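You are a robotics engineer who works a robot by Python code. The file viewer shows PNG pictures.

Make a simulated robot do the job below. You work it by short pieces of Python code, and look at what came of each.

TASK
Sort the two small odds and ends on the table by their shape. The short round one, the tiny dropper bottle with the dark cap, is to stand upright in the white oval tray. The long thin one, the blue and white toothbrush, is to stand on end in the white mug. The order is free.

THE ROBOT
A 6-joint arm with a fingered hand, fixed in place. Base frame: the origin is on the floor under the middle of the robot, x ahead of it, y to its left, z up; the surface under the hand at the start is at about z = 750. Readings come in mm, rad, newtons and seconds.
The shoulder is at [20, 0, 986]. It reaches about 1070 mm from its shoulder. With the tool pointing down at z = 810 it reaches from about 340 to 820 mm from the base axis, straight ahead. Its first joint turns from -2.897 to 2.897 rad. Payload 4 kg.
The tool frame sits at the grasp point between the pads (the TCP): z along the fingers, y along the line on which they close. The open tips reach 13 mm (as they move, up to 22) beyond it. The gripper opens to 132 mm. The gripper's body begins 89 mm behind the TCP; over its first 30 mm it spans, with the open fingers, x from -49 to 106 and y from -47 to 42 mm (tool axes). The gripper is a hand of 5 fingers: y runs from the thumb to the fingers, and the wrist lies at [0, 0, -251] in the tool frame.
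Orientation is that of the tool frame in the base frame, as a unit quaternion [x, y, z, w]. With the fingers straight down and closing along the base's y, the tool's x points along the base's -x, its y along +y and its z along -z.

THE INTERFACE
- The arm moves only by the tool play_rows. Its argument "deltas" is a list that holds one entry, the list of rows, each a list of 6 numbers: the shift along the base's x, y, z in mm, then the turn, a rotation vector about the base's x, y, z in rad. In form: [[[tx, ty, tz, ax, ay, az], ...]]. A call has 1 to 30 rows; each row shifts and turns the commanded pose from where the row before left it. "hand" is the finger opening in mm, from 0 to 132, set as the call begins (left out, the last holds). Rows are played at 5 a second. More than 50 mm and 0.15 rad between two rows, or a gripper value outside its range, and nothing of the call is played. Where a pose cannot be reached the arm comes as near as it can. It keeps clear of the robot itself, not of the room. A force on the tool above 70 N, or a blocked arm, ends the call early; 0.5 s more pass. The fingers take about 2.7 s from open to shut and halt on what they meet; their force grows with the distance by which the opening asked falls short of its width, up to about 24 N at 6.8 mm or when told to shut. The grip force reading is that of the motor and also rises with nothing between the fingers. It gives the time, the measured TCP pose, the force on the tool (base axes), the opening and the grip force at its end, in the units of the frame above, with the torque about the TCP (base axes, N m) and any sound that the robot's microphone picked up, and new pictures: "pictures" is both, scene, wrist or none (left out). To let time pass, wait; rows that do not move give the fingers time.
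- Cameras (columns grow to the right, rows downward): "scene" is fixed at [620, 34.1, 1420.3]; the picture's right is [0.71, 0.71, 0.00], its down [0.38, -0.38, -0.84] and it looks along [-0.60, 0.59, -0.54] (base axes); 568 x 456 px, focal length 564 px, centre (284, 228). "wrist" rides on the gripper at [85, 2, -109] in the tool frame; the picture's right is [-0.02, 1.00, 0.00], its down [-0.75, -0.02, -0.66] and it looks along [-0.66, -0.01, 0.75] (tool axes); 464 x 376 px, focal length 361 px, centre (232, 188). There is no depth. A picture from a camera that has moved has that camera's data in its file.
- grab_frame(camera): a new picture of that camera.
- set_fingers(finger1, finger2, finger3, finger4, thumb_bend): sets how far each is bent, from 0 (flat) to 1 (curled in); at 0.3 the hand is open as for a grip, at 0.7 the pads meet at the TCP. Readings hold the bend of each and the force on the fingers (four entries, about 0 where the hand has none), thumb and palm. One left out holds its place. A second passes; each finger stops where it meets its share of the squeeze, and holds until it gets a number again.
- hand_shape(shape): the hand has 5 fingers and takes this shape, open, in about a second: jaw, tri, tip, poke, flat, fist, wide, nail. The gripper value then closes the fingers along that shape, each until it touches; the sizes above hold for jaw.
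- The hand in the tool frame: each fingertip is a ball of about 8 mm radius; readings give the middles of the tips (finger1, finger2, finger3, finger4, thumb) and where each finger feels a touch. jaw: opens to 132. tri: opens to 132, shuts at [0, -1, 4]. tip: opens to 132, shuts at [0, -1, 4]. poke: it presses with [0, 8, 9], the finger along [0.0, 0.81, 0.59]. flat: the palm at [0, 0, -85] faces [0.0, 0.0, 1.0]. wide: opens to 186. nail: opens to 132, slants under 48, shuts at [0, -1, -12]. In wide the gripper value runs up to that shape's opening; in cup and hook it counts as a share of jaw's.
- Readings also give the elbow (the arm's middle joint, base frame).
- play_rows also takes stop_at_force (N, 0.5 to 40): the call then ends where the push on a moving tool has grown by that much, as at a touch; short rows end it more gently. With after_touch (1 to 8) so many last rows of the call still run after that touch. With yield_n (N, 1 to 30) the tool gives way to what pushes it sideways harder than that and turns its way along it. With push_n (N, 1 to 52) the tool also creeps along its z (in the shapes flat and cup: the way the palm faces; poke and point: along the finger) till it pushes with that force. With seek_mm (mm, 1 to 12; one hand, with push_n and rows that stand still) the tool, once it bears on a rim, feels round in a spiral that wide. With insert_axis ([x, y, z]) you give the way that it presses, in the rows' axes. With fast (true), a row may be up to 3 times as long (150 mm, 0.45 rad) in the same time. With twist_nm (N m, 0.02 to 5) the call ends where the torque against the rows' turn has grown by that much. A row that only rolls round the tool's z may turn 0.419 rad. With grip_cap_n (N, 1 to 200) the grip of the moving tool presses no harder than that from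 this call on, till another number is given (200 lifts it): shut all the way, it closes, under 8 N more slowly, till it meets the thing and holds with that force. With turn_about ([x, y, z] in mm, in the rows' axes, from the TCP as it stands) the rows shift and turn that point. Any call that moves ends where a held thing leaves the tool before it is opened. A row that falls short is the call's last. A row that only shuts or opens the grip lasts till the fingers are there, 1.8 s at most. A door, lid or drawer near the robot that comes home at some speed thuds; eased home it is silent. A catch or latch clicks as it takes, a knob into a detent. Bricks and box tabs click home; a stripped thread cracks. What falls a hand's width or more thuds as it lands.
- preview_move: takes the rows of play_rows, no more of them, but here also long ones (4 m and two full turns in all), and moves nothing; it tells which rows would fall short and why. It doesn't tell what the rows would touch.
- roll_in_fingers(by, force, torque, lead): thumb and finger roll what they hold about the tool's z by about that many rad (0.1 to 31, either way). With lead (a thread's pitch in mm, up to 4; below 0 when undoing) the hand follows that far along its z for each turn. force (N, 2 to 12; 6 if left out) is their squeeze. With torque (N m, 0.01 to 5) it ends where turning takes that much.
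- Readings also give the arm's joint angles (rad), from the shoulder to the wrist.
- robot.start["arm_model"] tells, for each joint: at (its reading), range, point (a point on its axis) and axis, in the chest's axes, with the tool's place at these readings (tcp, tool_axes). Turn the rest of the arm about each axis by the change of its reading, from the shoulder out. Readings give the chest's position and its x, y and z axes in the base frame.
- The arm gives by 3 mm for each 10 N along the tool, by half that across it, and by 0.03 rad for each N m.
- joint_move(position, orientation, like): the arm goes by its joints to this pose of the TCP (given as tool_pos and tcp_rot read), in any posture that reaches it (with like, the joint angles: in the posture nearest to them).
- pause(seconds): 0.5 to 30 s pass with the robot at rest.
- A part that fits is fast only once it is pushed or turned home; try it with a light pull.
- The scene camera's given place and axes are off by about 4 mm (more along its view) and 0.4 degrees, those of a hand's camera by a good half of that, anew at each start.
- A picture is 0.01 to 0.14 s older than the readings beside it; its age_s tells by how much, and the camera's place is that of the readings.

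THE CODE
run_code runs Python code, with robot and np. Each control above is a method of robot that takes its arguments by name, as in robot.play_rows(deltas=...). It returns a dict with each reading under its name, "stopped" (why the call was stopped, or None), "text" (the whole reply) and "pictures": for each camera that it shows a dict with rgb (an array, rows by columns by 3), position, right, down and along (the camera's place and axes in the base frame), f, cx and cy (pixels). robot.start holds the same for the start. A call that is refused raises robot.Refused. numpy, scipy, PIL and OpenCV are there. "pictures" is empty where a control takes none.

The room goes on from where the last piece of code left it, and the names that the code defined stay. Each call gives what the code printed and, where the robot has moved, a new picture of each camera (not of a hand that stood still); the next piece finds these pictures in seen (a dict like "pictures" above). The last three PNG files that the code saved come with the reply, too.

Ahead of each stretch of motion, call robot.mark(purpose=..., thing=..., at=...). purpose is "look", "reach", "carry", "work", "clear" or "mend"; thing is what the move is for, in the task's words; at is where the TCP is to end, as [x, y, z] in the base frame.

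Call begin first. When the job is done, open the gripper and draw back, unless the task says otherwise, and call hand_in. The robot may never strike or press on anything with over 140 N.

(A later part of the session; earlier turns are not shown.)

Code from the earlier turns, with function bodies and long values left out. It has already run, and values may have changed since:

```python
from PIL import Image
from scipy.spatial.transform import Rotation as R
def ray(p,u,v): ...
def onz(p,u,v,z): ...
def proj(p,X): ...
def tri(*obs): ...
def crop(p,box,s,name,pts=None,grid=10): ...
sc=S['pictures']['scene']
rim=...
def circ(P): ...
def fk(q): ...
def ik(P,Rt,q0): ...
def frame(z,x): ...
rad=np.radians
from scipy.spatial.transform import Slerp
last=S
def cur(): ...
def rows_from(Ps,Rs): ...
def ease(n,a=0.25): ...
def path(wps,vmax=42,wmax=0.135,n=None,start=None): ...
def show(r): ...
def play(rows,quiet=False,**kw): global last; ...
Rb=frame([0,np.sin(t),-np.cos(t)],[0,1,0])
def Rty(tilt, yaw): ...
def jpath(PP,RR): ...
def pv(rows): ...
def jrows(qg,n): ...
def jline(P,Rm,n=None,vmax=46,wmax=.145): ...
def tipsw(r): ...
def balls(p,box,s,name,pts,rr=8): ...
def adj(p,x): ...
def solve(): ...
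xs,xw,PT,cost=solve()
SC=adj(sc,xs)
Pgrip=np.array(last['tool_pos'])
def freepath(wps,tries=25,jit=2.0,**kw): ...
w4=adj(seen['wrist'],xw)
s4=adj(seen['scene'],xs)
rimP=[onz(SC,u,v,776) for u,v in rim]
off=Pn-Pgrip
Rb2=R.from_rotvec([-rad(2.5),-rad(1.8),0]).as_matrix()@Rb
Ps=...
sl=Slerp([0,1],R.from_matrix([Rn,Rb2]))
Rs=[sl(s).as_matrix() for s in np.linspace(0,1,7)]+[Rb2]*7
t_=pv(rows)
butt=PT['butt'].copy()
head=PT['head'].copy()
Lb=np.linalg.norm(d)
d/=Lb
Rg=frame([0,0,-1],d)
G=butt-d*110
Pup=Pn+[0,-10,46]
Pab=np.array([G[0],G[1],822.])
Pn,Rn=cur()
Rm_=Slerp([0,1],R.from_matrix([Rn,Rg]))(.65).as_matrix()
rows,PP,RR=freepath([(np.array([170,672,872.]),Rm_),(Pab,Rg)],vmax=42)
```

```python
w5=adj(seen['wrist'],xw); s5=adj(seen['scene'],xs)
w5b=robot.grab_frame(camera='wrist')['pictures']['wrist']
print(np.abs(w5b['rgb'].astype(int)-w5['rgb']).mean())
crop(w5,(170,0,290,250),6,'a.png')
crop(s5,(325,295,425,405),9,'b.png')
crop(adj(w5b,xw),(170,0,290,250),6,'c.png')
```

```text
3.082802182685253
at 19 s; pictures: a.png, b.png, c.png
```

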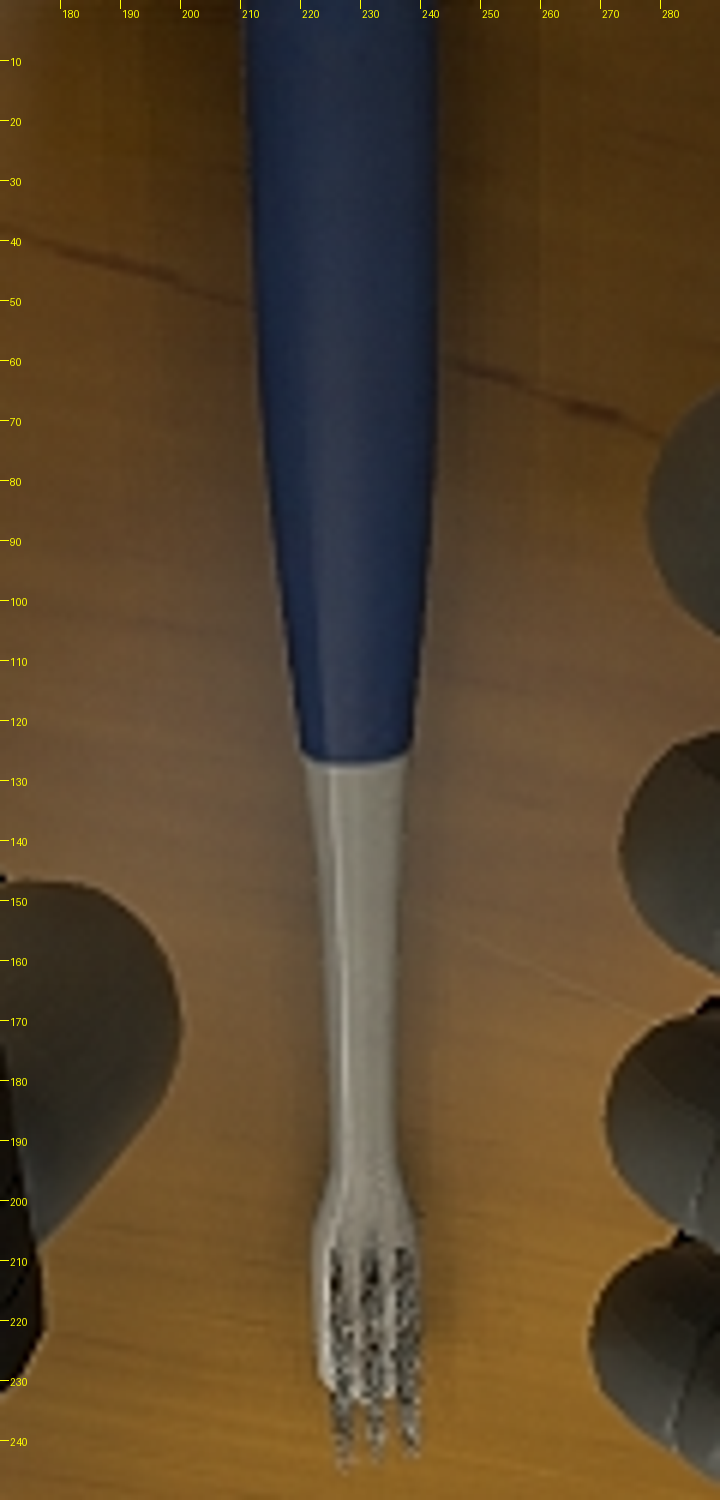

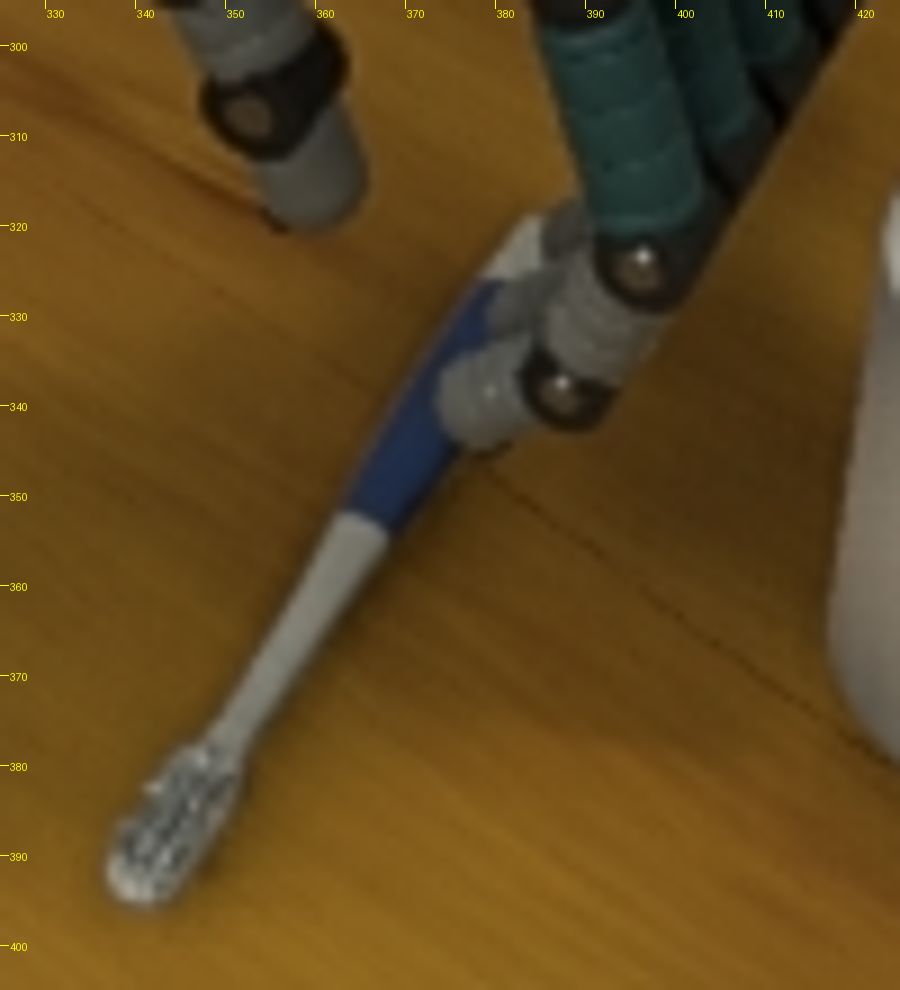

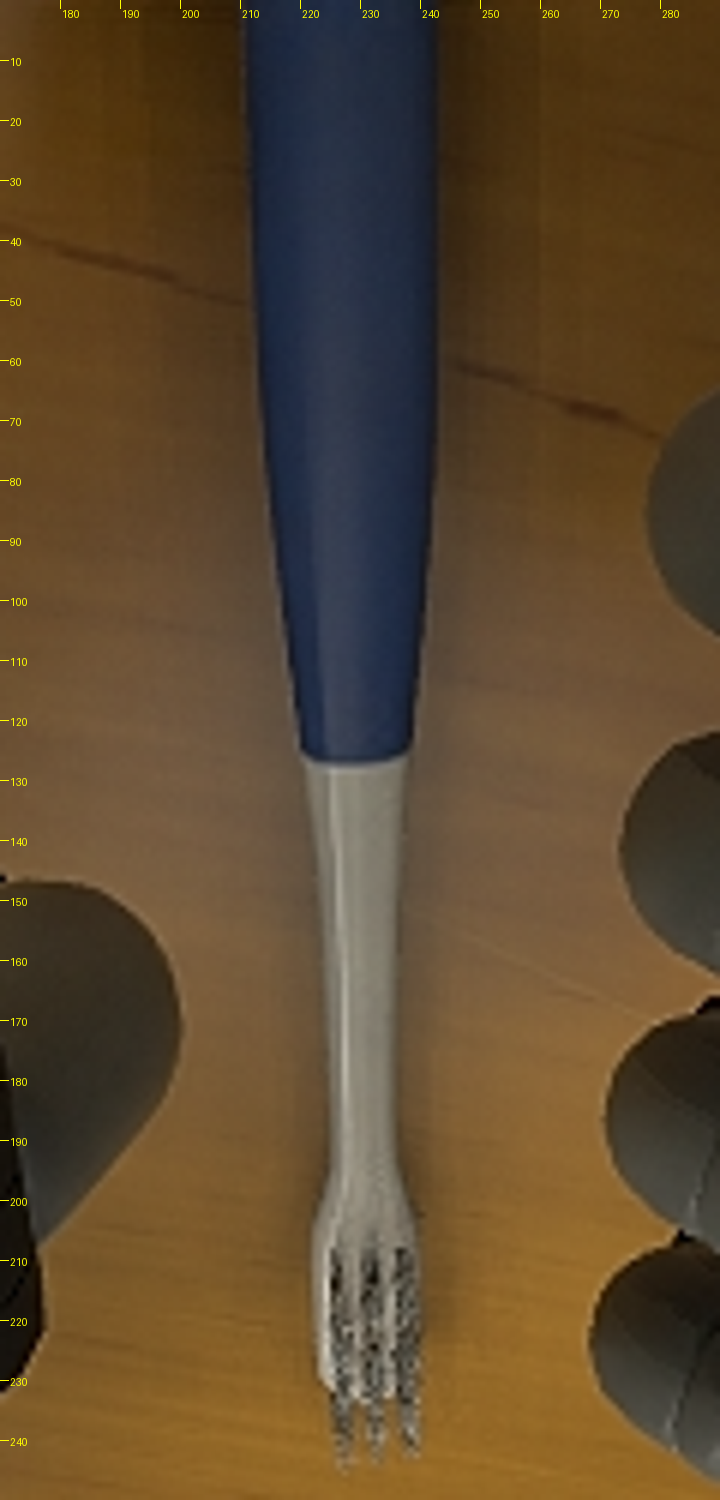

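```python
print('blue2',tri((s5,365.5,352.6),(w5,229.3,126.8)))
print('head',tri((s5,339.8,395),(w5,231.3,233)))
print('neck/head',tri((s5,349.6,378),(w5,230.6,196)))
H=onz(w5,231.3,233,754); B2=onz(w5,229.3,126,757); T=onz(w5,226.6,0,757)
d=T-H; d[2]=0; d/=np.linalg.norm(d); print(H,B2,T,d)
butt=B2+d*92.0; print('butt',butt,proj(s5,butt),'len',(butt-H)@d)
for v,ul,ur in [(0,210,243),(40,211.5,243),(70,213.5,242.7),(100,217,240.7),(124,220,239),(130,221,237.8),(145,223,236.6),(160,224.3,236),(180,225,235.7),(193,225,236),(210,222,239.7)]:
    a=onz(w5,ul,v,755);b=onz(w5,ur,v,755); print(v,'s',round((butt-(a+b)/2)@d,1),'w',round(np.linalg.norm(a-b),1),((a+b)/2).round(1))
Rg=frame([0,0,-1],d); G=butt-d*110; print('mug in tool',Rg.T@(PT['mug']-G))
```

```text
blue2 (array([244.1, 585.9, 760. ]), [0.2, 0.2])
head (array([267.3, 494.9, 753.3]), [0.2, 0.2])
neck/head (array([257.5, 530.8, 754.1]), [0.6, 0.6])
[267.0193649 495.5477317 754.       ] [244.5064398  584.71726096 757.        ] [228.73817298 646.44125117 757.        ] [-0.2459066   0.96929353  0.        ]
butt [221.88303303 673.89226568 757.        ] [387.082087   321.19824065] len 183.9675245111342
0 s 28.8 w 14.6 [228.8 645.9 755. ]
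40 s 46.1 w 14.9 [233.  629.2 755. ]
70 s 60.8 w 14.6 [236.8 614.9 755. ]
100 s 77.3 w 12.6 [240.9 599.  755. ]
124 s 91.9 w 10.6 [244.6 584.8 755. ]
130 s 95.8 w 9.5 [245.4 581.  755. ]
145 s 106.1 w 7.9 [248.  571.1 755. ]
160 s 117.0 w 7.1 [250.7 560.5 755. ]
180 s 132.7 w 6.8 [254.5 545.2 755. ]
193 s 143.8 w 7.2 [257.2 534.5 755. ]
210 s 159.4 w 12.1 [261.  519.4 755. ]
mug in tool [ 55.39865521 114.40305005 -85.3       ]
at 19 s; pictures: none, as the robot has not moved
```

```python
B2=np.array([244.3,585.5,757.]); butt=B2+d*92; G=butt-d*106
Pa=np.array([G[0],G[1],773.])
rows,PP,RR=freepath([(np.array([G[0]-1,G[1]+4,790.]),Rg),(Pa,Rg)],vmax=18); print(np.round(PP))
robot.mark(purpose='reach',thing='blue and white toothbrush',at=[G[0],G[1],763])
play(rows,hand=28,pictures='wrist')
Pn,Rn=cur(); print('err',Rg.T@(Pn-Pa))
w6=adj(last['pictures']['wrist'],xw)
crop(w6,(150,0,330,290),4,'a.png',pts=[butt-d*s+[0,0,-1] for s in range(52,190,20)])
```

```text
try 0 4 rows
[[242. 602. 822.]
 [244. 593. 814.]
 [246. 581. 800.]
 [247. 574. 784.]
 [248. 572. 773.]]
stopped None
clock 20.5
tool_pos [248.5, 570.1, 775.7]
tcp_rot [0.613, 0.79, 0.0, 0.001]
contact_force [-0.1, -0.4, -0.1]
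width 28.9
gripper_force 0.0
finger forces [0.0, 0.0, 0.0, 0.0, 0.0, 0.0]
fingertips [[35.2, 21.8, 5.0], [12.3, 21.3, 5.0], [-12.6, 21.3, 4.4], [-35.5, 22.2, 5.4], [0.2, -23.8, 3.1]]
joint angles [-1.19, 0.799, 0.0, 1.644, 0.003, 0.7, 0.934]
+ joints allow a turn about the tool's z of [1.92, -3.84]
err [-1.95992806  0.28407126 -2.7       ]
at 21 s; pictures: scene, wrist, a.png
```

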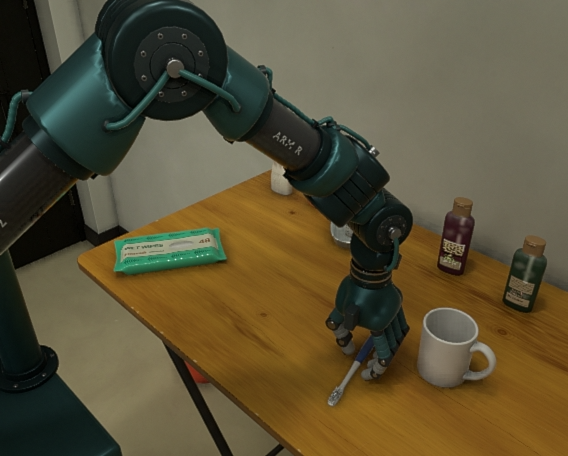

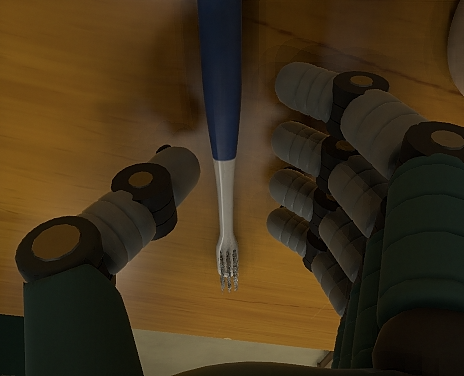

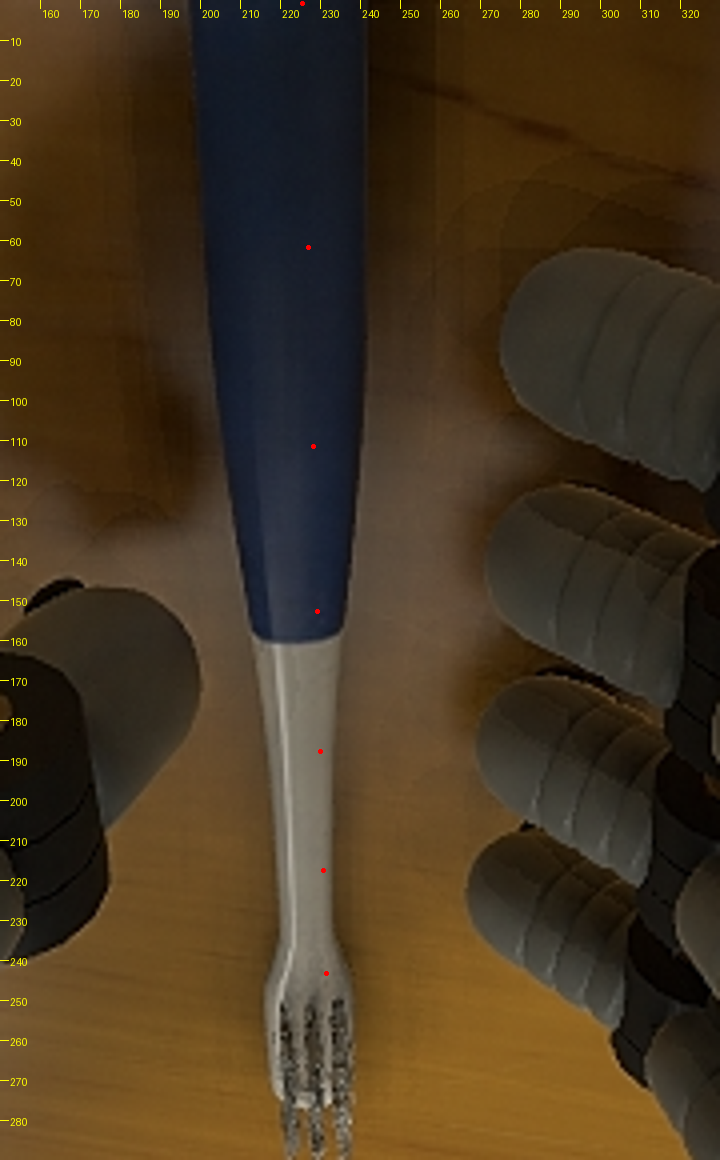

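```python
s7=adj(seen['scene'],xs); w7=adj(seen['wrist'],xw)
print(seen['scene']['age_s'],seen['wrist']['age_s'],w6['age_s'],w6['position'],w7['position'])
s8=adj(robot.grab_frame(camera='scene')['pictures']['scene'],xs); r8=robot.grab_frame(camera='wrist'); w8=adj(r8['pictures']['wrist'],xw); print(r8['text'],w8['position'])
ims=[Image.fromarray(p['rgb']).crop((315,310,405,420)).resize((450,550),Image.BICUBIC) for p in (sc,s5,s7,s8)]
o=Image.new('RGB',(1800,550)); [o.paste(im,(450*i,0)) for i,im in enumerate(ims)]; o.save('a.png')
crop(s8,(315,310,405,420),9,'b.png')
crop(w8,(150,0,330,310),4,'c.png',pts=[butt-d*s+[0,0,-1] for s in range(52,190,20)])
```

```text
0.113 0.107 0.107 [228.86174548 655.13033466 883.02423821] [228.86174548 655.13033466 883.02423821]
taken [228.86174548 655.13033466 883.02423821]
at 21 s; pictures: a.png, b.png, c.png
```

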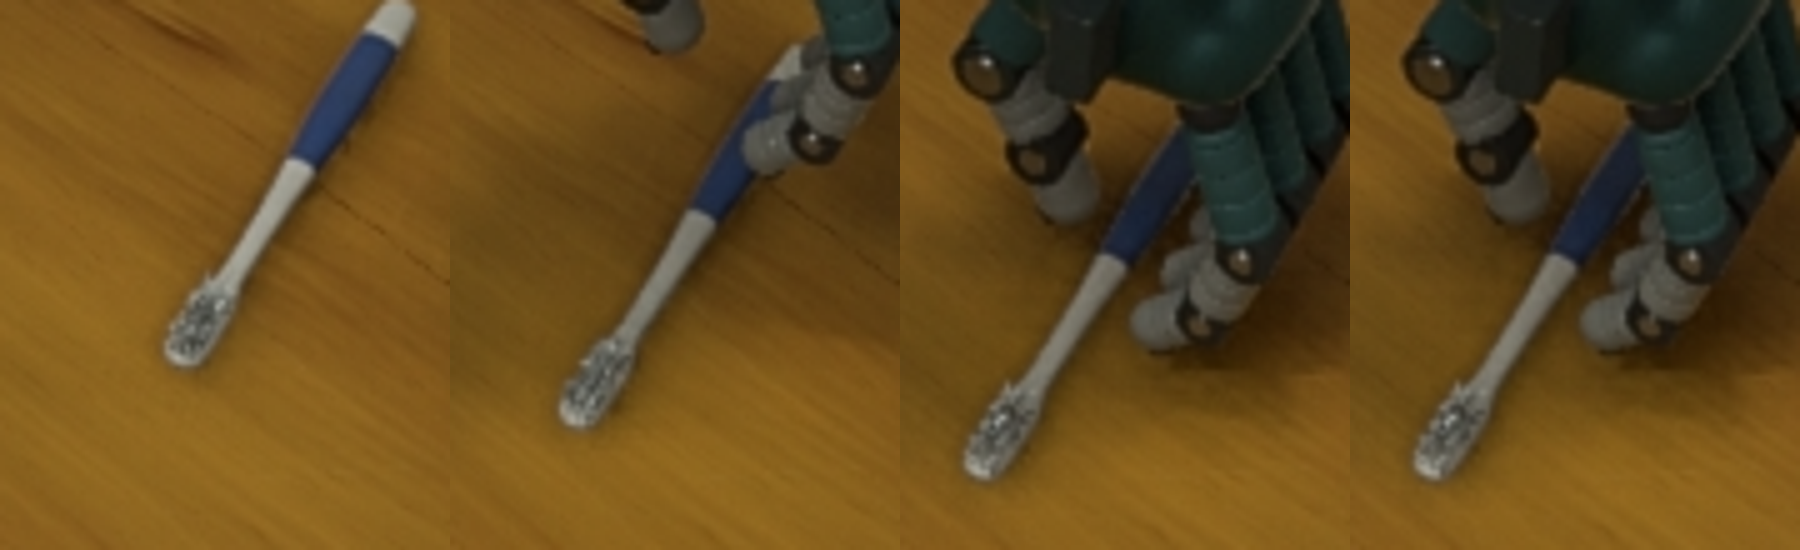

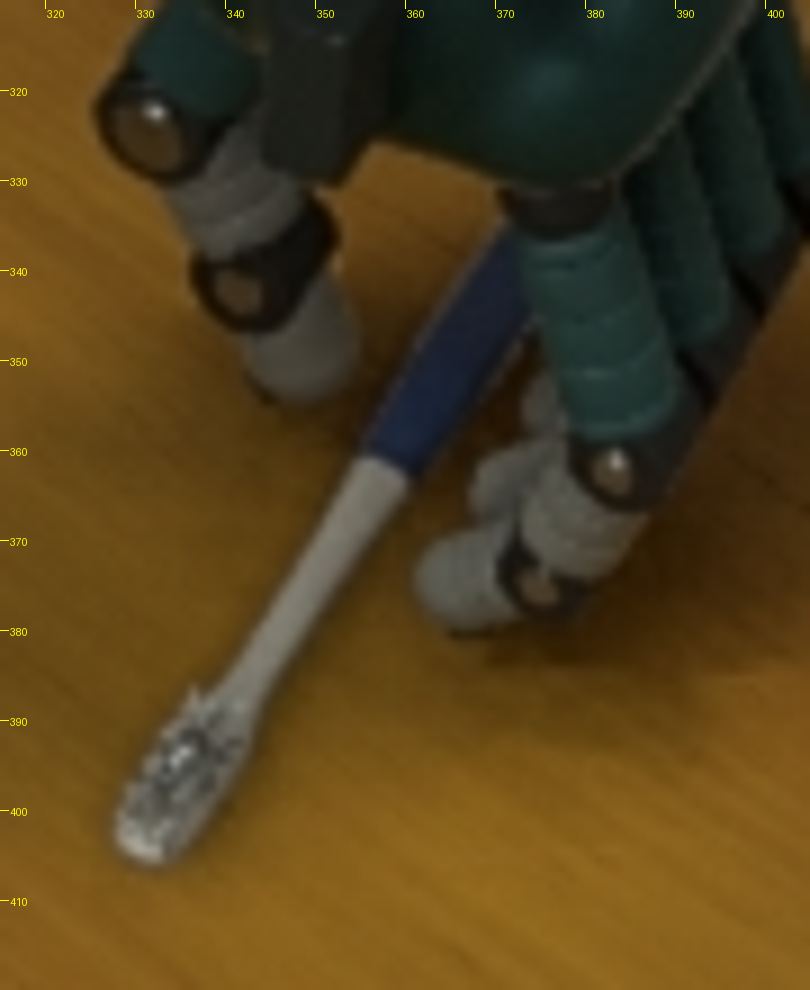

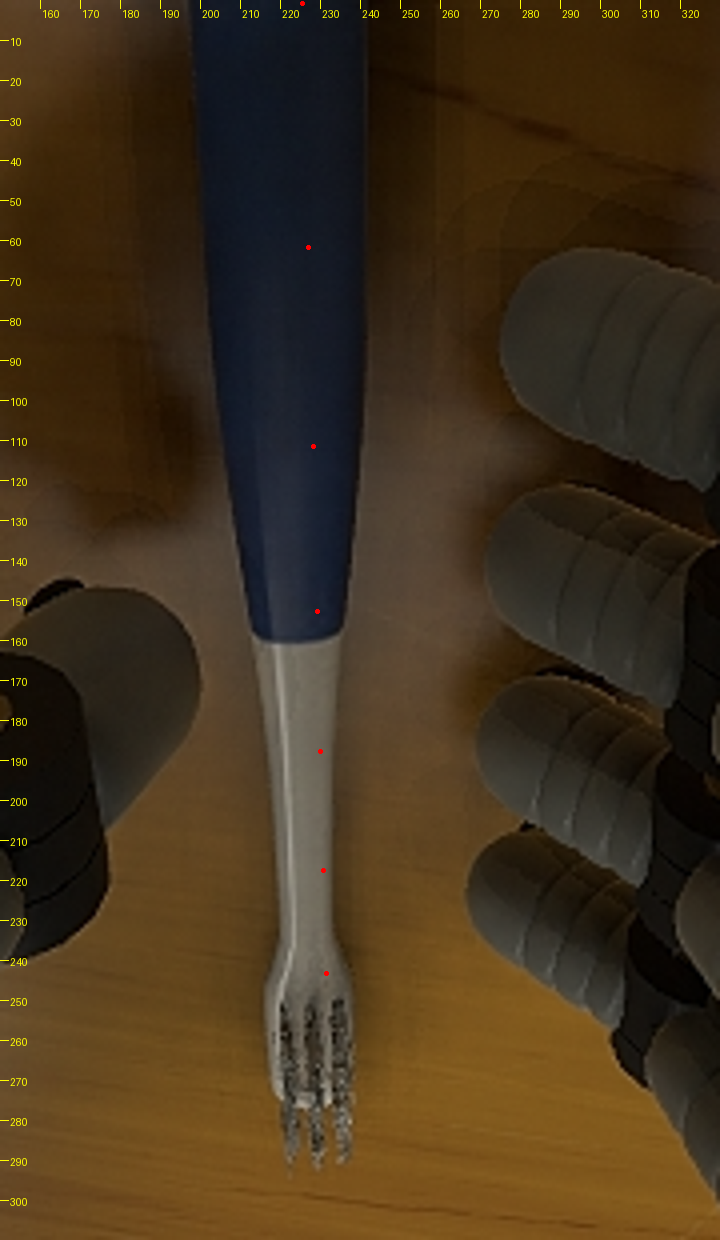

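```python
last=robot.pause(seconds=1.0); show(last)
s9=adj(robot.grab_frame(camera='scene')['pictures']['scene'],xs); w9=adj(robot.grab_frame(camera='wrist')['pictures']['wrist'],xw)
crop(s9,(315,310,405,420),9,'b.png')
crop(w9,(150,0,330,310),4,'c.png',pts=[butt-d*s+[0,0,-1] for s in range(52,190,20)])
```

```text
stopped None
clock 21.5
tool_pos [248.4, 570.2, 775.9]
tcp_rot [0.613, 0.79, 0.0, 0.001]
contact_force [0.1, -0.7, -0.4]
width 28.9
gripper_force 0.2
finger forces [0.1, 0.1, 0.0, 0.0, 0.0, 0.0]
fingertips [[35.2, 21.8, 5.0], [12.3, 21.3, 5.0], [-12.6, 21.3, 4.4], [-35.5, 22.2, 5.4], [0.2, -23.8, 3.1]]
joint angles [-1.19, 0.799, 0.0, 1.644, 0.003, 0.7, 0.935]
+ mean force [0.01, 0.08, 0.19]
at 22 s; pictures: scene, wrist, b.png, c.png
```

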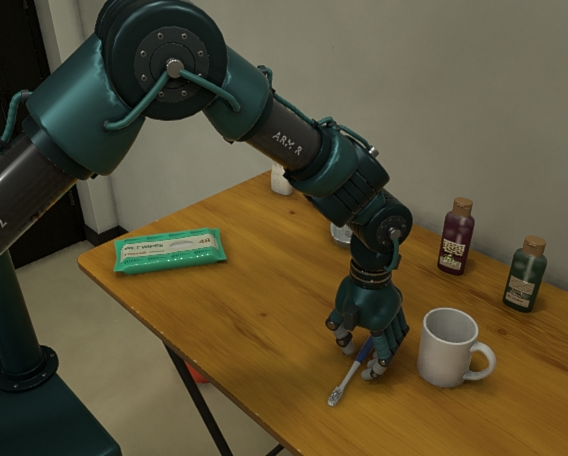

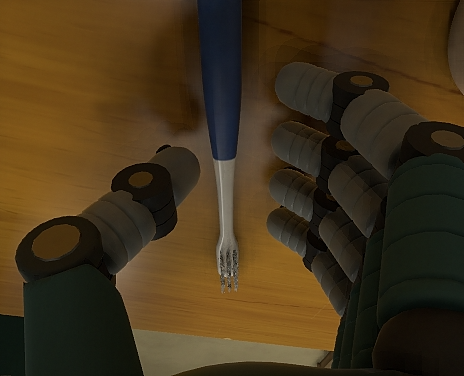

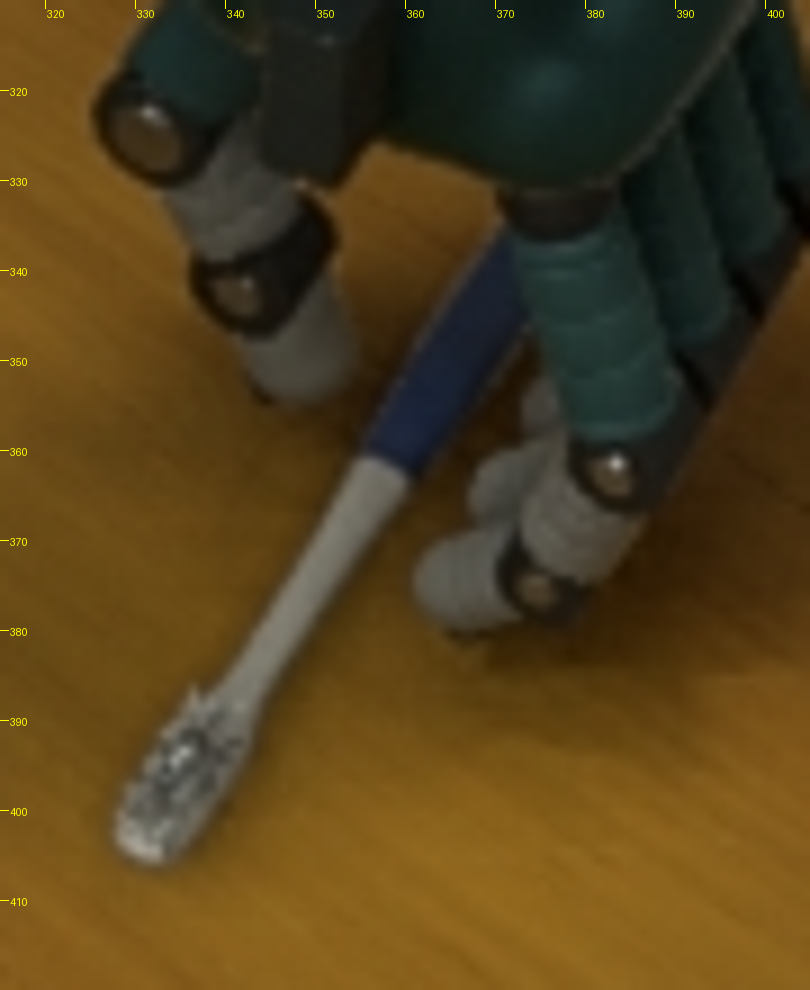

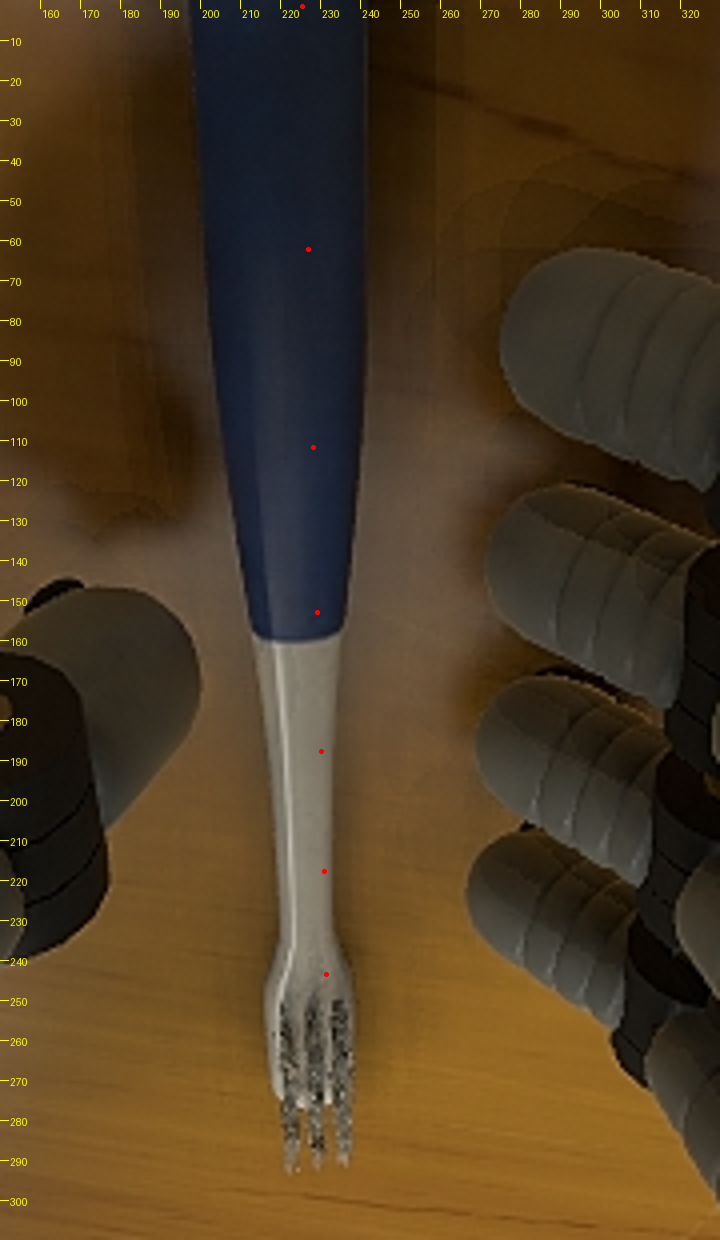

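```python
print('blue2',tri((s9,357.8,361.5),(w9,224.5,160)))
print('head',tri((s9,330.7,405.6),(w9,227.5,276.3)))
H=onz(w9,227.5,276.3,753.5); B2=onz(w9,224.5,159.5,758.5); T=onz(w9,219.5,0,757)
d=T-H; d[2]=0; d/=np.linalg.norm(d); print(H,B2,T,d)
butt=B2+d*92; G=butt-d*105; Rg=frame([0,0,-1],d); print(G)
Pn,Rn=cur()
Pa=np.array([G[0],G[1],770.])
rows,PP,RR=path([(Pa,Rg)],n=4)
rows+= [[0,0,-2,0,0,0]]*6
t_=pv(rows); print(t_)
if t_.startswith('every'):
    robot.mark(purpose='reach',thing='blue and white toothbrush',at=[G[0],G[1],763])
    play(rows,stop_at_force=2.5,pictures='both')
    Pn,Rn=cur(); print('err',Rg.T@(Pn-G))
    w6=adj(last['pictures']['wrist'],xw)
    crop(w6,(150,0,330,290),4,'a.png',pts=[butt-d*s+[0,0,-1] for s in range(52,190,20)])
```

```text
blue2 (array([247.1, 563.4, 758.3]), [0.6, 0.6])
head (array([269.9, 471.8, 751.4]), [0.0, 0.0])
[269.2730343  474.67243889 753.5       ] [247.51654326 564.15738853 758.5       ] [232.40872162 624.50385257 757.        ] [-0.23891354  0.97104084  0.        ]
[250.62241927 551.53385756 758.5       ]
every row is in reach
stopped stopped in row 8: the force on the tool changed by as much as was asked; the commanded pose now lies on the row's line, as far along as the tool got
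clock 23.8
tool_pos [249.7, 550.8, 764.8]
tcp_rot [0.619, 0.786, 0.0, -0.003]
contact_force [0.0, 0.3, 0.7]
width 28.9
gripper_force 0.1
finger forces [0.1, 0.1, 0.3, 0.3, 0.1, 0.0]
fingertips [[35.2, 21.8, 5.0], [12.3, 21.3, 5.0], [-12.6, 21.3, 4.4], [-35.5, 22.2, 5.4], [0.2, -23.8, 3.1]]
joint angles [-1.171, 0.787, 0.0, 1.712, -0.005, 0.641, 0.937]
+ touch [None, None, None, [-37.9, 20.8, 14.8], None]
+ joints allow a turn about the tool's z of [1.92, -3.84]
+ stopped in row 8 the force on the tool changed by as much as was asked; the commanded pose now lies on the row's line, as far along as the tool got
err [-0.49222721 -1.07103529 -6.3       ]
at 24 s; pictures: scene, wrist, a.png
```

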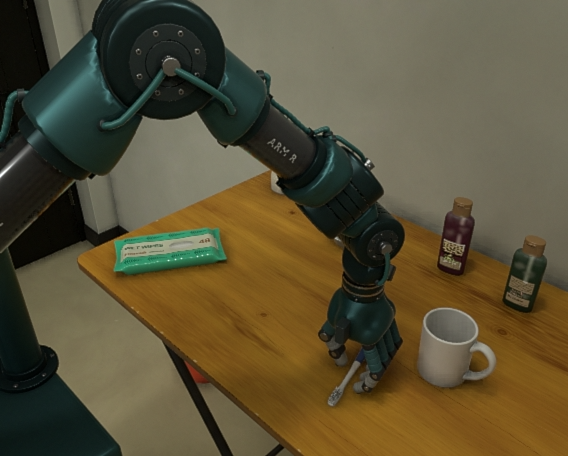

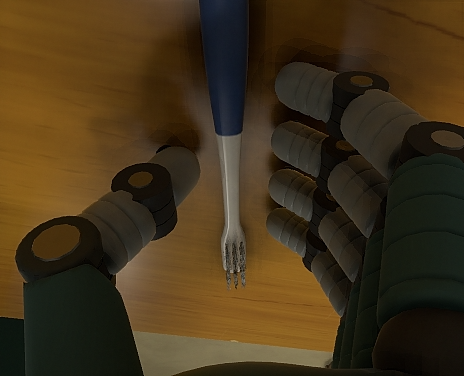

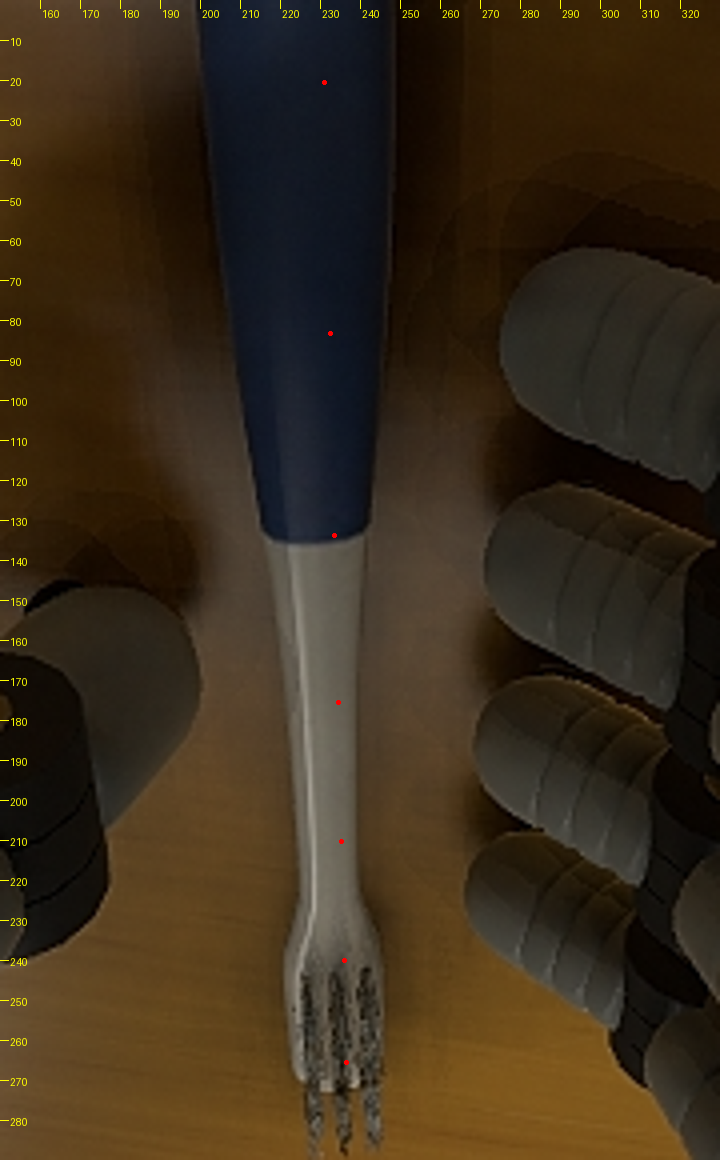

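```python
play([[0]*6]*4,hand=0,grip_cap_n=9,push_n=2,pictures='both'); print(last['text'])
w6=adj(last['pictures']['wrist'],xw)
crop(w6,(150,0,330,290),4,'a.png',pts=[butt-d*s+[0,0,-1] for s in range(52,190,20)])
```

```text
stopped None
clock 25.9
tool_pos [250.9, 550.3, 764.9]
tcp_rot [0.619, 0.786, 0.001, -0.003]
contact_force [-0.1, -0.2, 3.3]
width 2.3
gripper_force 5.2
finger forces [1.0, 1.5, 1.0, 1.1, 4.7, 0.0]
fingertips [[35.3, 7.5, 5.2], [11.1, 7.2, 6.1], [-11.8, 6.3, 5.2], [-35.0, 5.8, 4.7], [-0.3, -13.7, 3.5]]
joint angles [-1.169, 0.785, 0.0, 1.712, -0.007, 0.642, 0.937]
+ mean force [-0.22, -0.49, 2.38]
+ touch [[34.4, 1.5, 9.3], [12.0, 0.8, 9.8], [-11.0, -0.8, 8.5], [-34.6, 2.1, 11.2], [0.5, -8.2, 8.7]]
+ joints allow a turn about the tool's z of [1.92, -3.84]
clock: 25.9
tool_pos: [250.9, 550.3, 764.9]
tcp_rot: [0.619, 0.786, 0.001, -0.003]
contact_force: [-0.1, -0.2, 3.3]
mean force: [-0.22, -0.49, 2.38]
wrist_torque: [-0.04, 0.04, -0.02]
width: 2.3
gripper_force: 5.2
shape: jaw
bend: [0.7, 0.7, 0.71, 0.71, 0.68]
finger forces: [1.0, 1.5, 1.0, 1.1, 4.7, 0.0]
fingertips: [[35.3, 7.5, 5.2], [11.1, 7.2, 6.1], [-11.8, 6.3, 5.2], [-35.0, 5.8, 4.7], [-0.3, -13.7, 3.5]]
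touch: [[34.4, 1.5, 9.3], [12.0, 0.8, 9.8], [-11.0, -0.8, 8.5], [-34.6, 2.1, 11.2], [0.5, -8.2, 8.7]]
joint angles: [-1.169, 0.785, 0.0, 1.712, -0.007, 0.642, 0.937]
elbow: [158.7, 320.3, 1277.2]
joints allow a turn about the tool's z of: [1.92, -3.84]
chest position: [-0.9, 1.2, 984.7]
chest axes: [[1.0, 0.0, 0.0], [0.0, 1.0, 0.0], [0.0, 0.0, 1.0]]
at 26 s; pictures: scene, wrist, a.png
```

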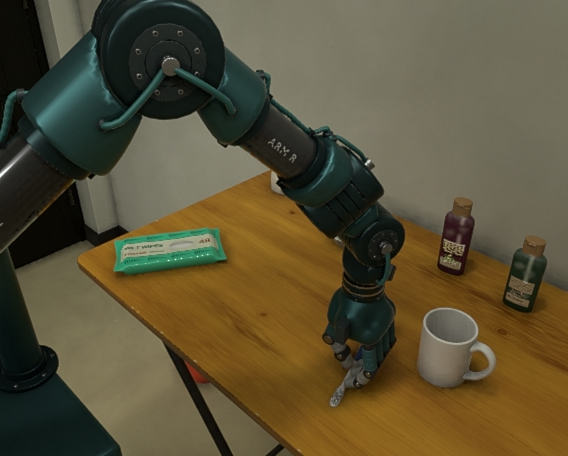

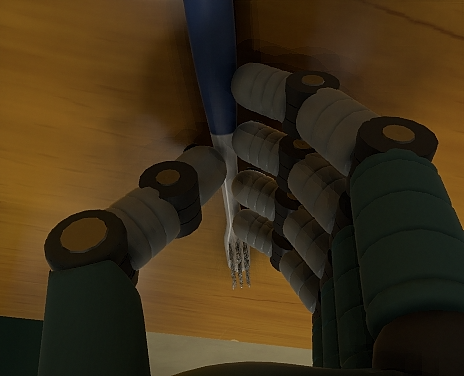

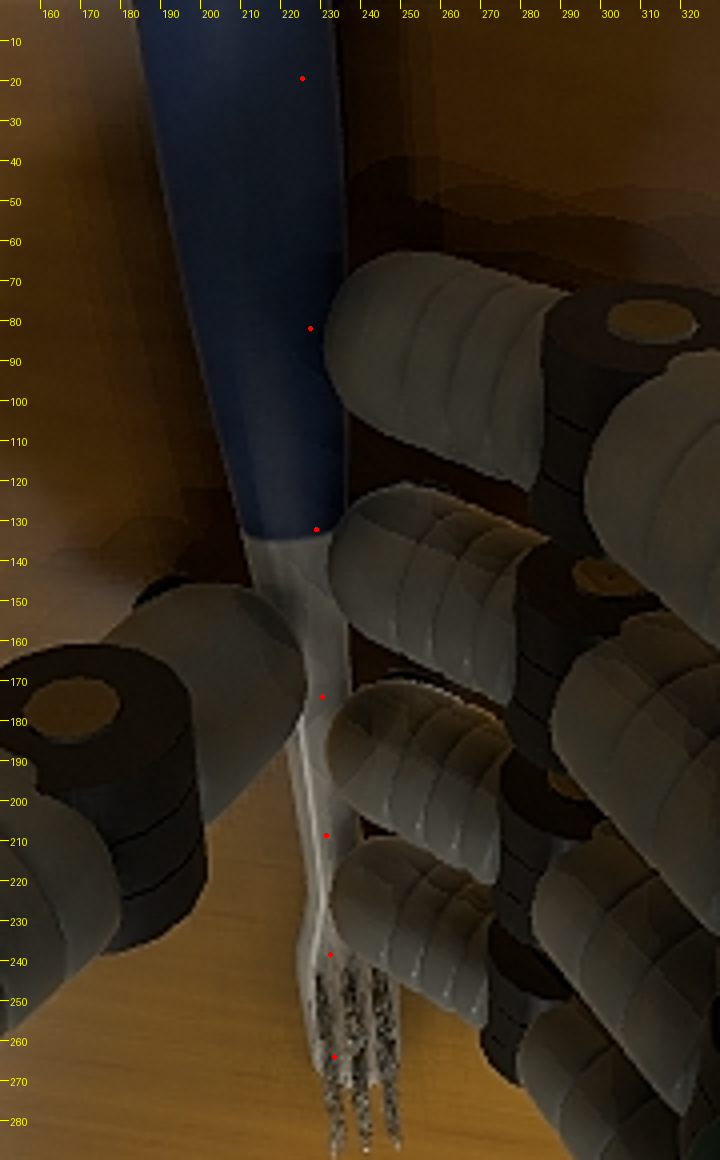

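```python
robot.mark(purpose='carry',thing='blue and white toothbrush',at=[360,655,860])
play([[0,0,3,0,0,0],[0,0,5,0,0,0],[0,0,6,0,0,0],[0,0,4,0,0,0]],pictures='both'); print(last.get('touch'))
w10=adj(last['pictures']['wrist'],xw)
crop(w10,(150,0,330,290),4,'a.png')
crop(adj(last['pictures']['scene'],xs),(315,310,405,420),9,'b.png')
```

```text
stopped stopped in row 4: the held thing left the tool; the commanded pose is now the measured one
clock 27.1
tool_pos [250.1, 551.0, 773.7]
tcp_rot [0.619, 0.786, 0.001, -0.003]
contact_force [-0.1, -0.2, -0.3]
width 0.0
gripper_force 8.9
finger forces [0.0, 0.0, 0.0, 0.0, 0.1, 0.0]
fingertips [[35.0, 2.1, 3.9], [11.9, 3.0, 4.7], [-11.7, 2.8, 5.0], [-34.6, 2.3, 4.0], [-0.2, -7.9, 0.7]]
joint angles [-1.173, 0.771, 0.0, 1.712, -0.007, 0.654, 0.941]
+ joints allow a turn about the tool's z of [1.92, -3.84]
+ stopped in row 4 the held thing left the tool; the commanded pose is now the measured one
None
at 27 s; pictures: scene, wrist, a.png, b.png
```

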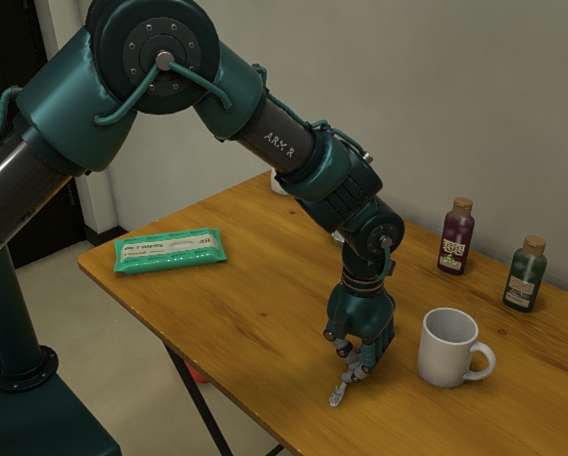

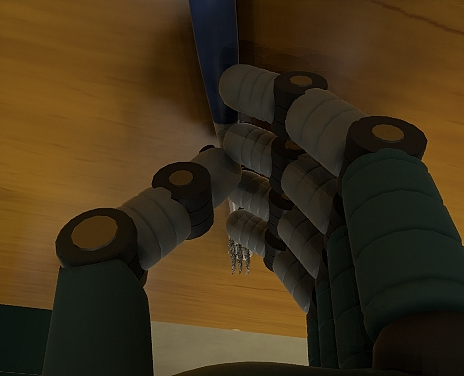

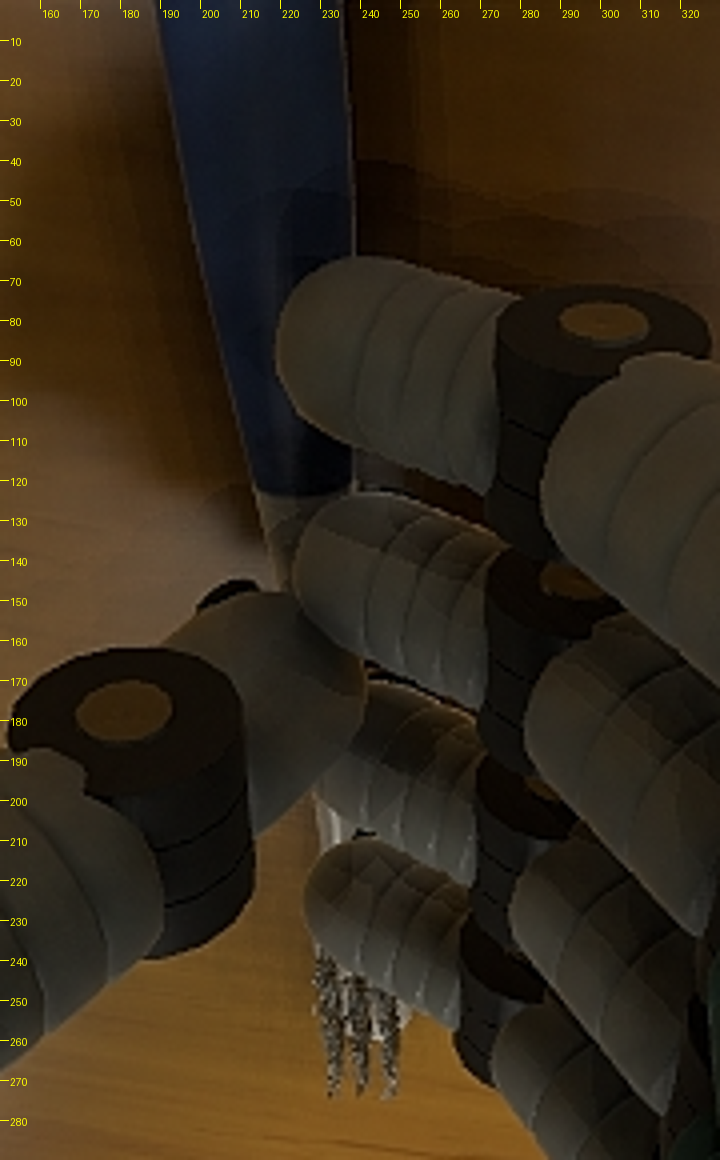

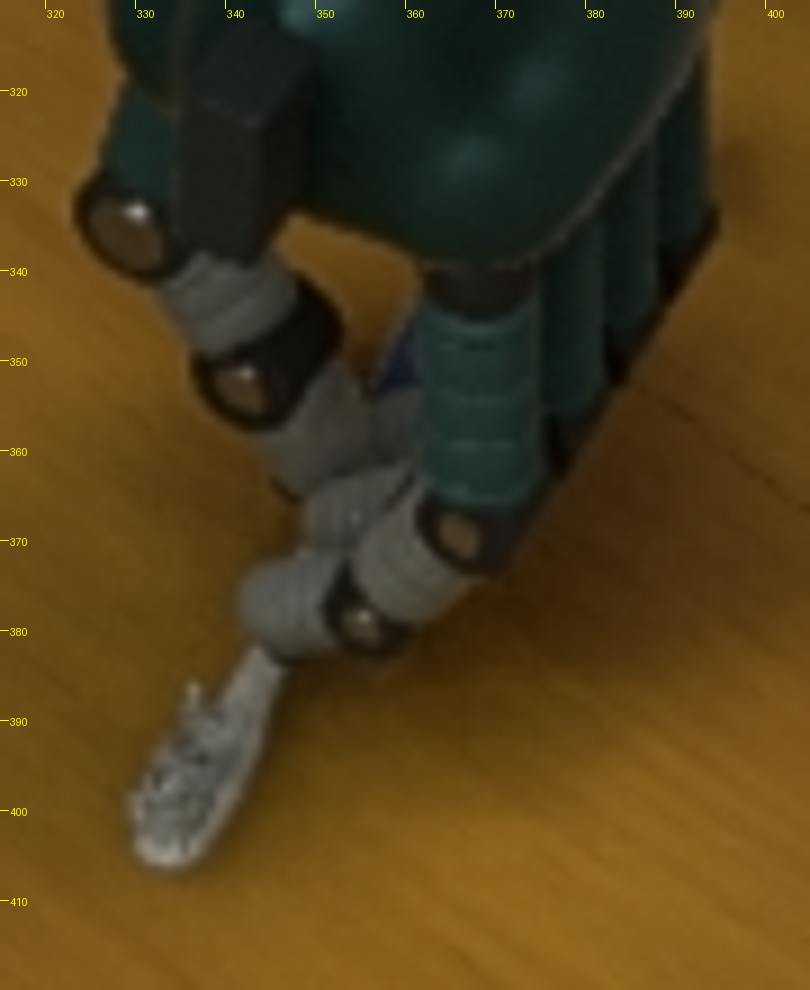

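```python
Pn,Rn=cur(); Pup=Pn-d*5; Pup[2]=860
rows,PP,RR=freepath([(Pup,Rg)],vmax=36)
robot.mark(purpose='mend',thing='blue and white toothbrush',at=Pup.tolist())
play(rows,hand=40,quiet=True)
last=robot.hand_shape(shape='nail'); print(last['text'])
```

```text
try 0 3 rows
clock: 29.4
tool_pos: [250.9, 546.2, 859.7]
tcp_rot: [0.617, 0.787, 0.0, 0.0]
contact_force: [0.0, -0.4, -0.1]
wrist_torque: [-0.02, 0.0, 0.02]
width: 131.2
gripper_force: 0.0
shape: nail
bend: [0.1, 0.31, 0.31, 0.11, 0.32]
finger forces: [0.1, 0.0, 0.0, 0.1, 0.1, 0.1]
fingertips: [[35.9, 93.4, -5.4], [11.4, 72.0, 5.3], [-12.2, 71.5, 5.7], [-35.5, 93.8, -4.9], [0.4, -70.8, 4.7]]
joint angles: [-1.171, 0.641, 0.0, 1.682, -0.002, 0.815, 0.932]
elbow: [136.7, 281.0, 1325.2]
chest position: [-0.9, 1.2, 984.7]
chest axes: [[1.0, 0.0, 0.0], [0.0, 1.0, 0.0], [0.0, 0.0, 1.0]]
at 29 s; pictures: scene, wrist
```

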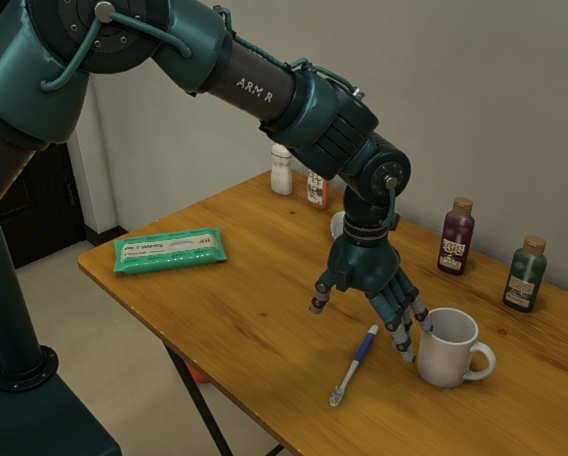

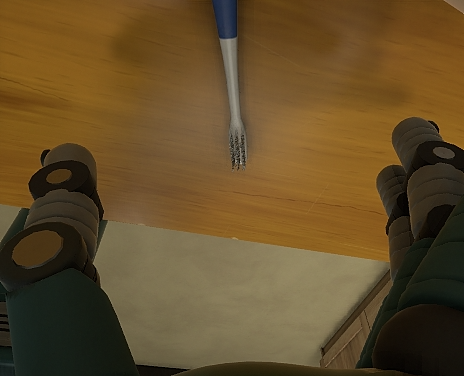

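```python
s11=adj(seen['scene'],xs); w11=adj(seen['wrist'],xw)
crop(w11,(190,0,280,180),7,'a.png'); crop(s11,(320,300,500,415),7,'b.png',pts=[PT['mug']+[39*np.cos(t),39*np.sin(t),0] for t in np.linspace(0,6.28,24)])
```

```text
at 29 s; pictures: a.png, b.png
```

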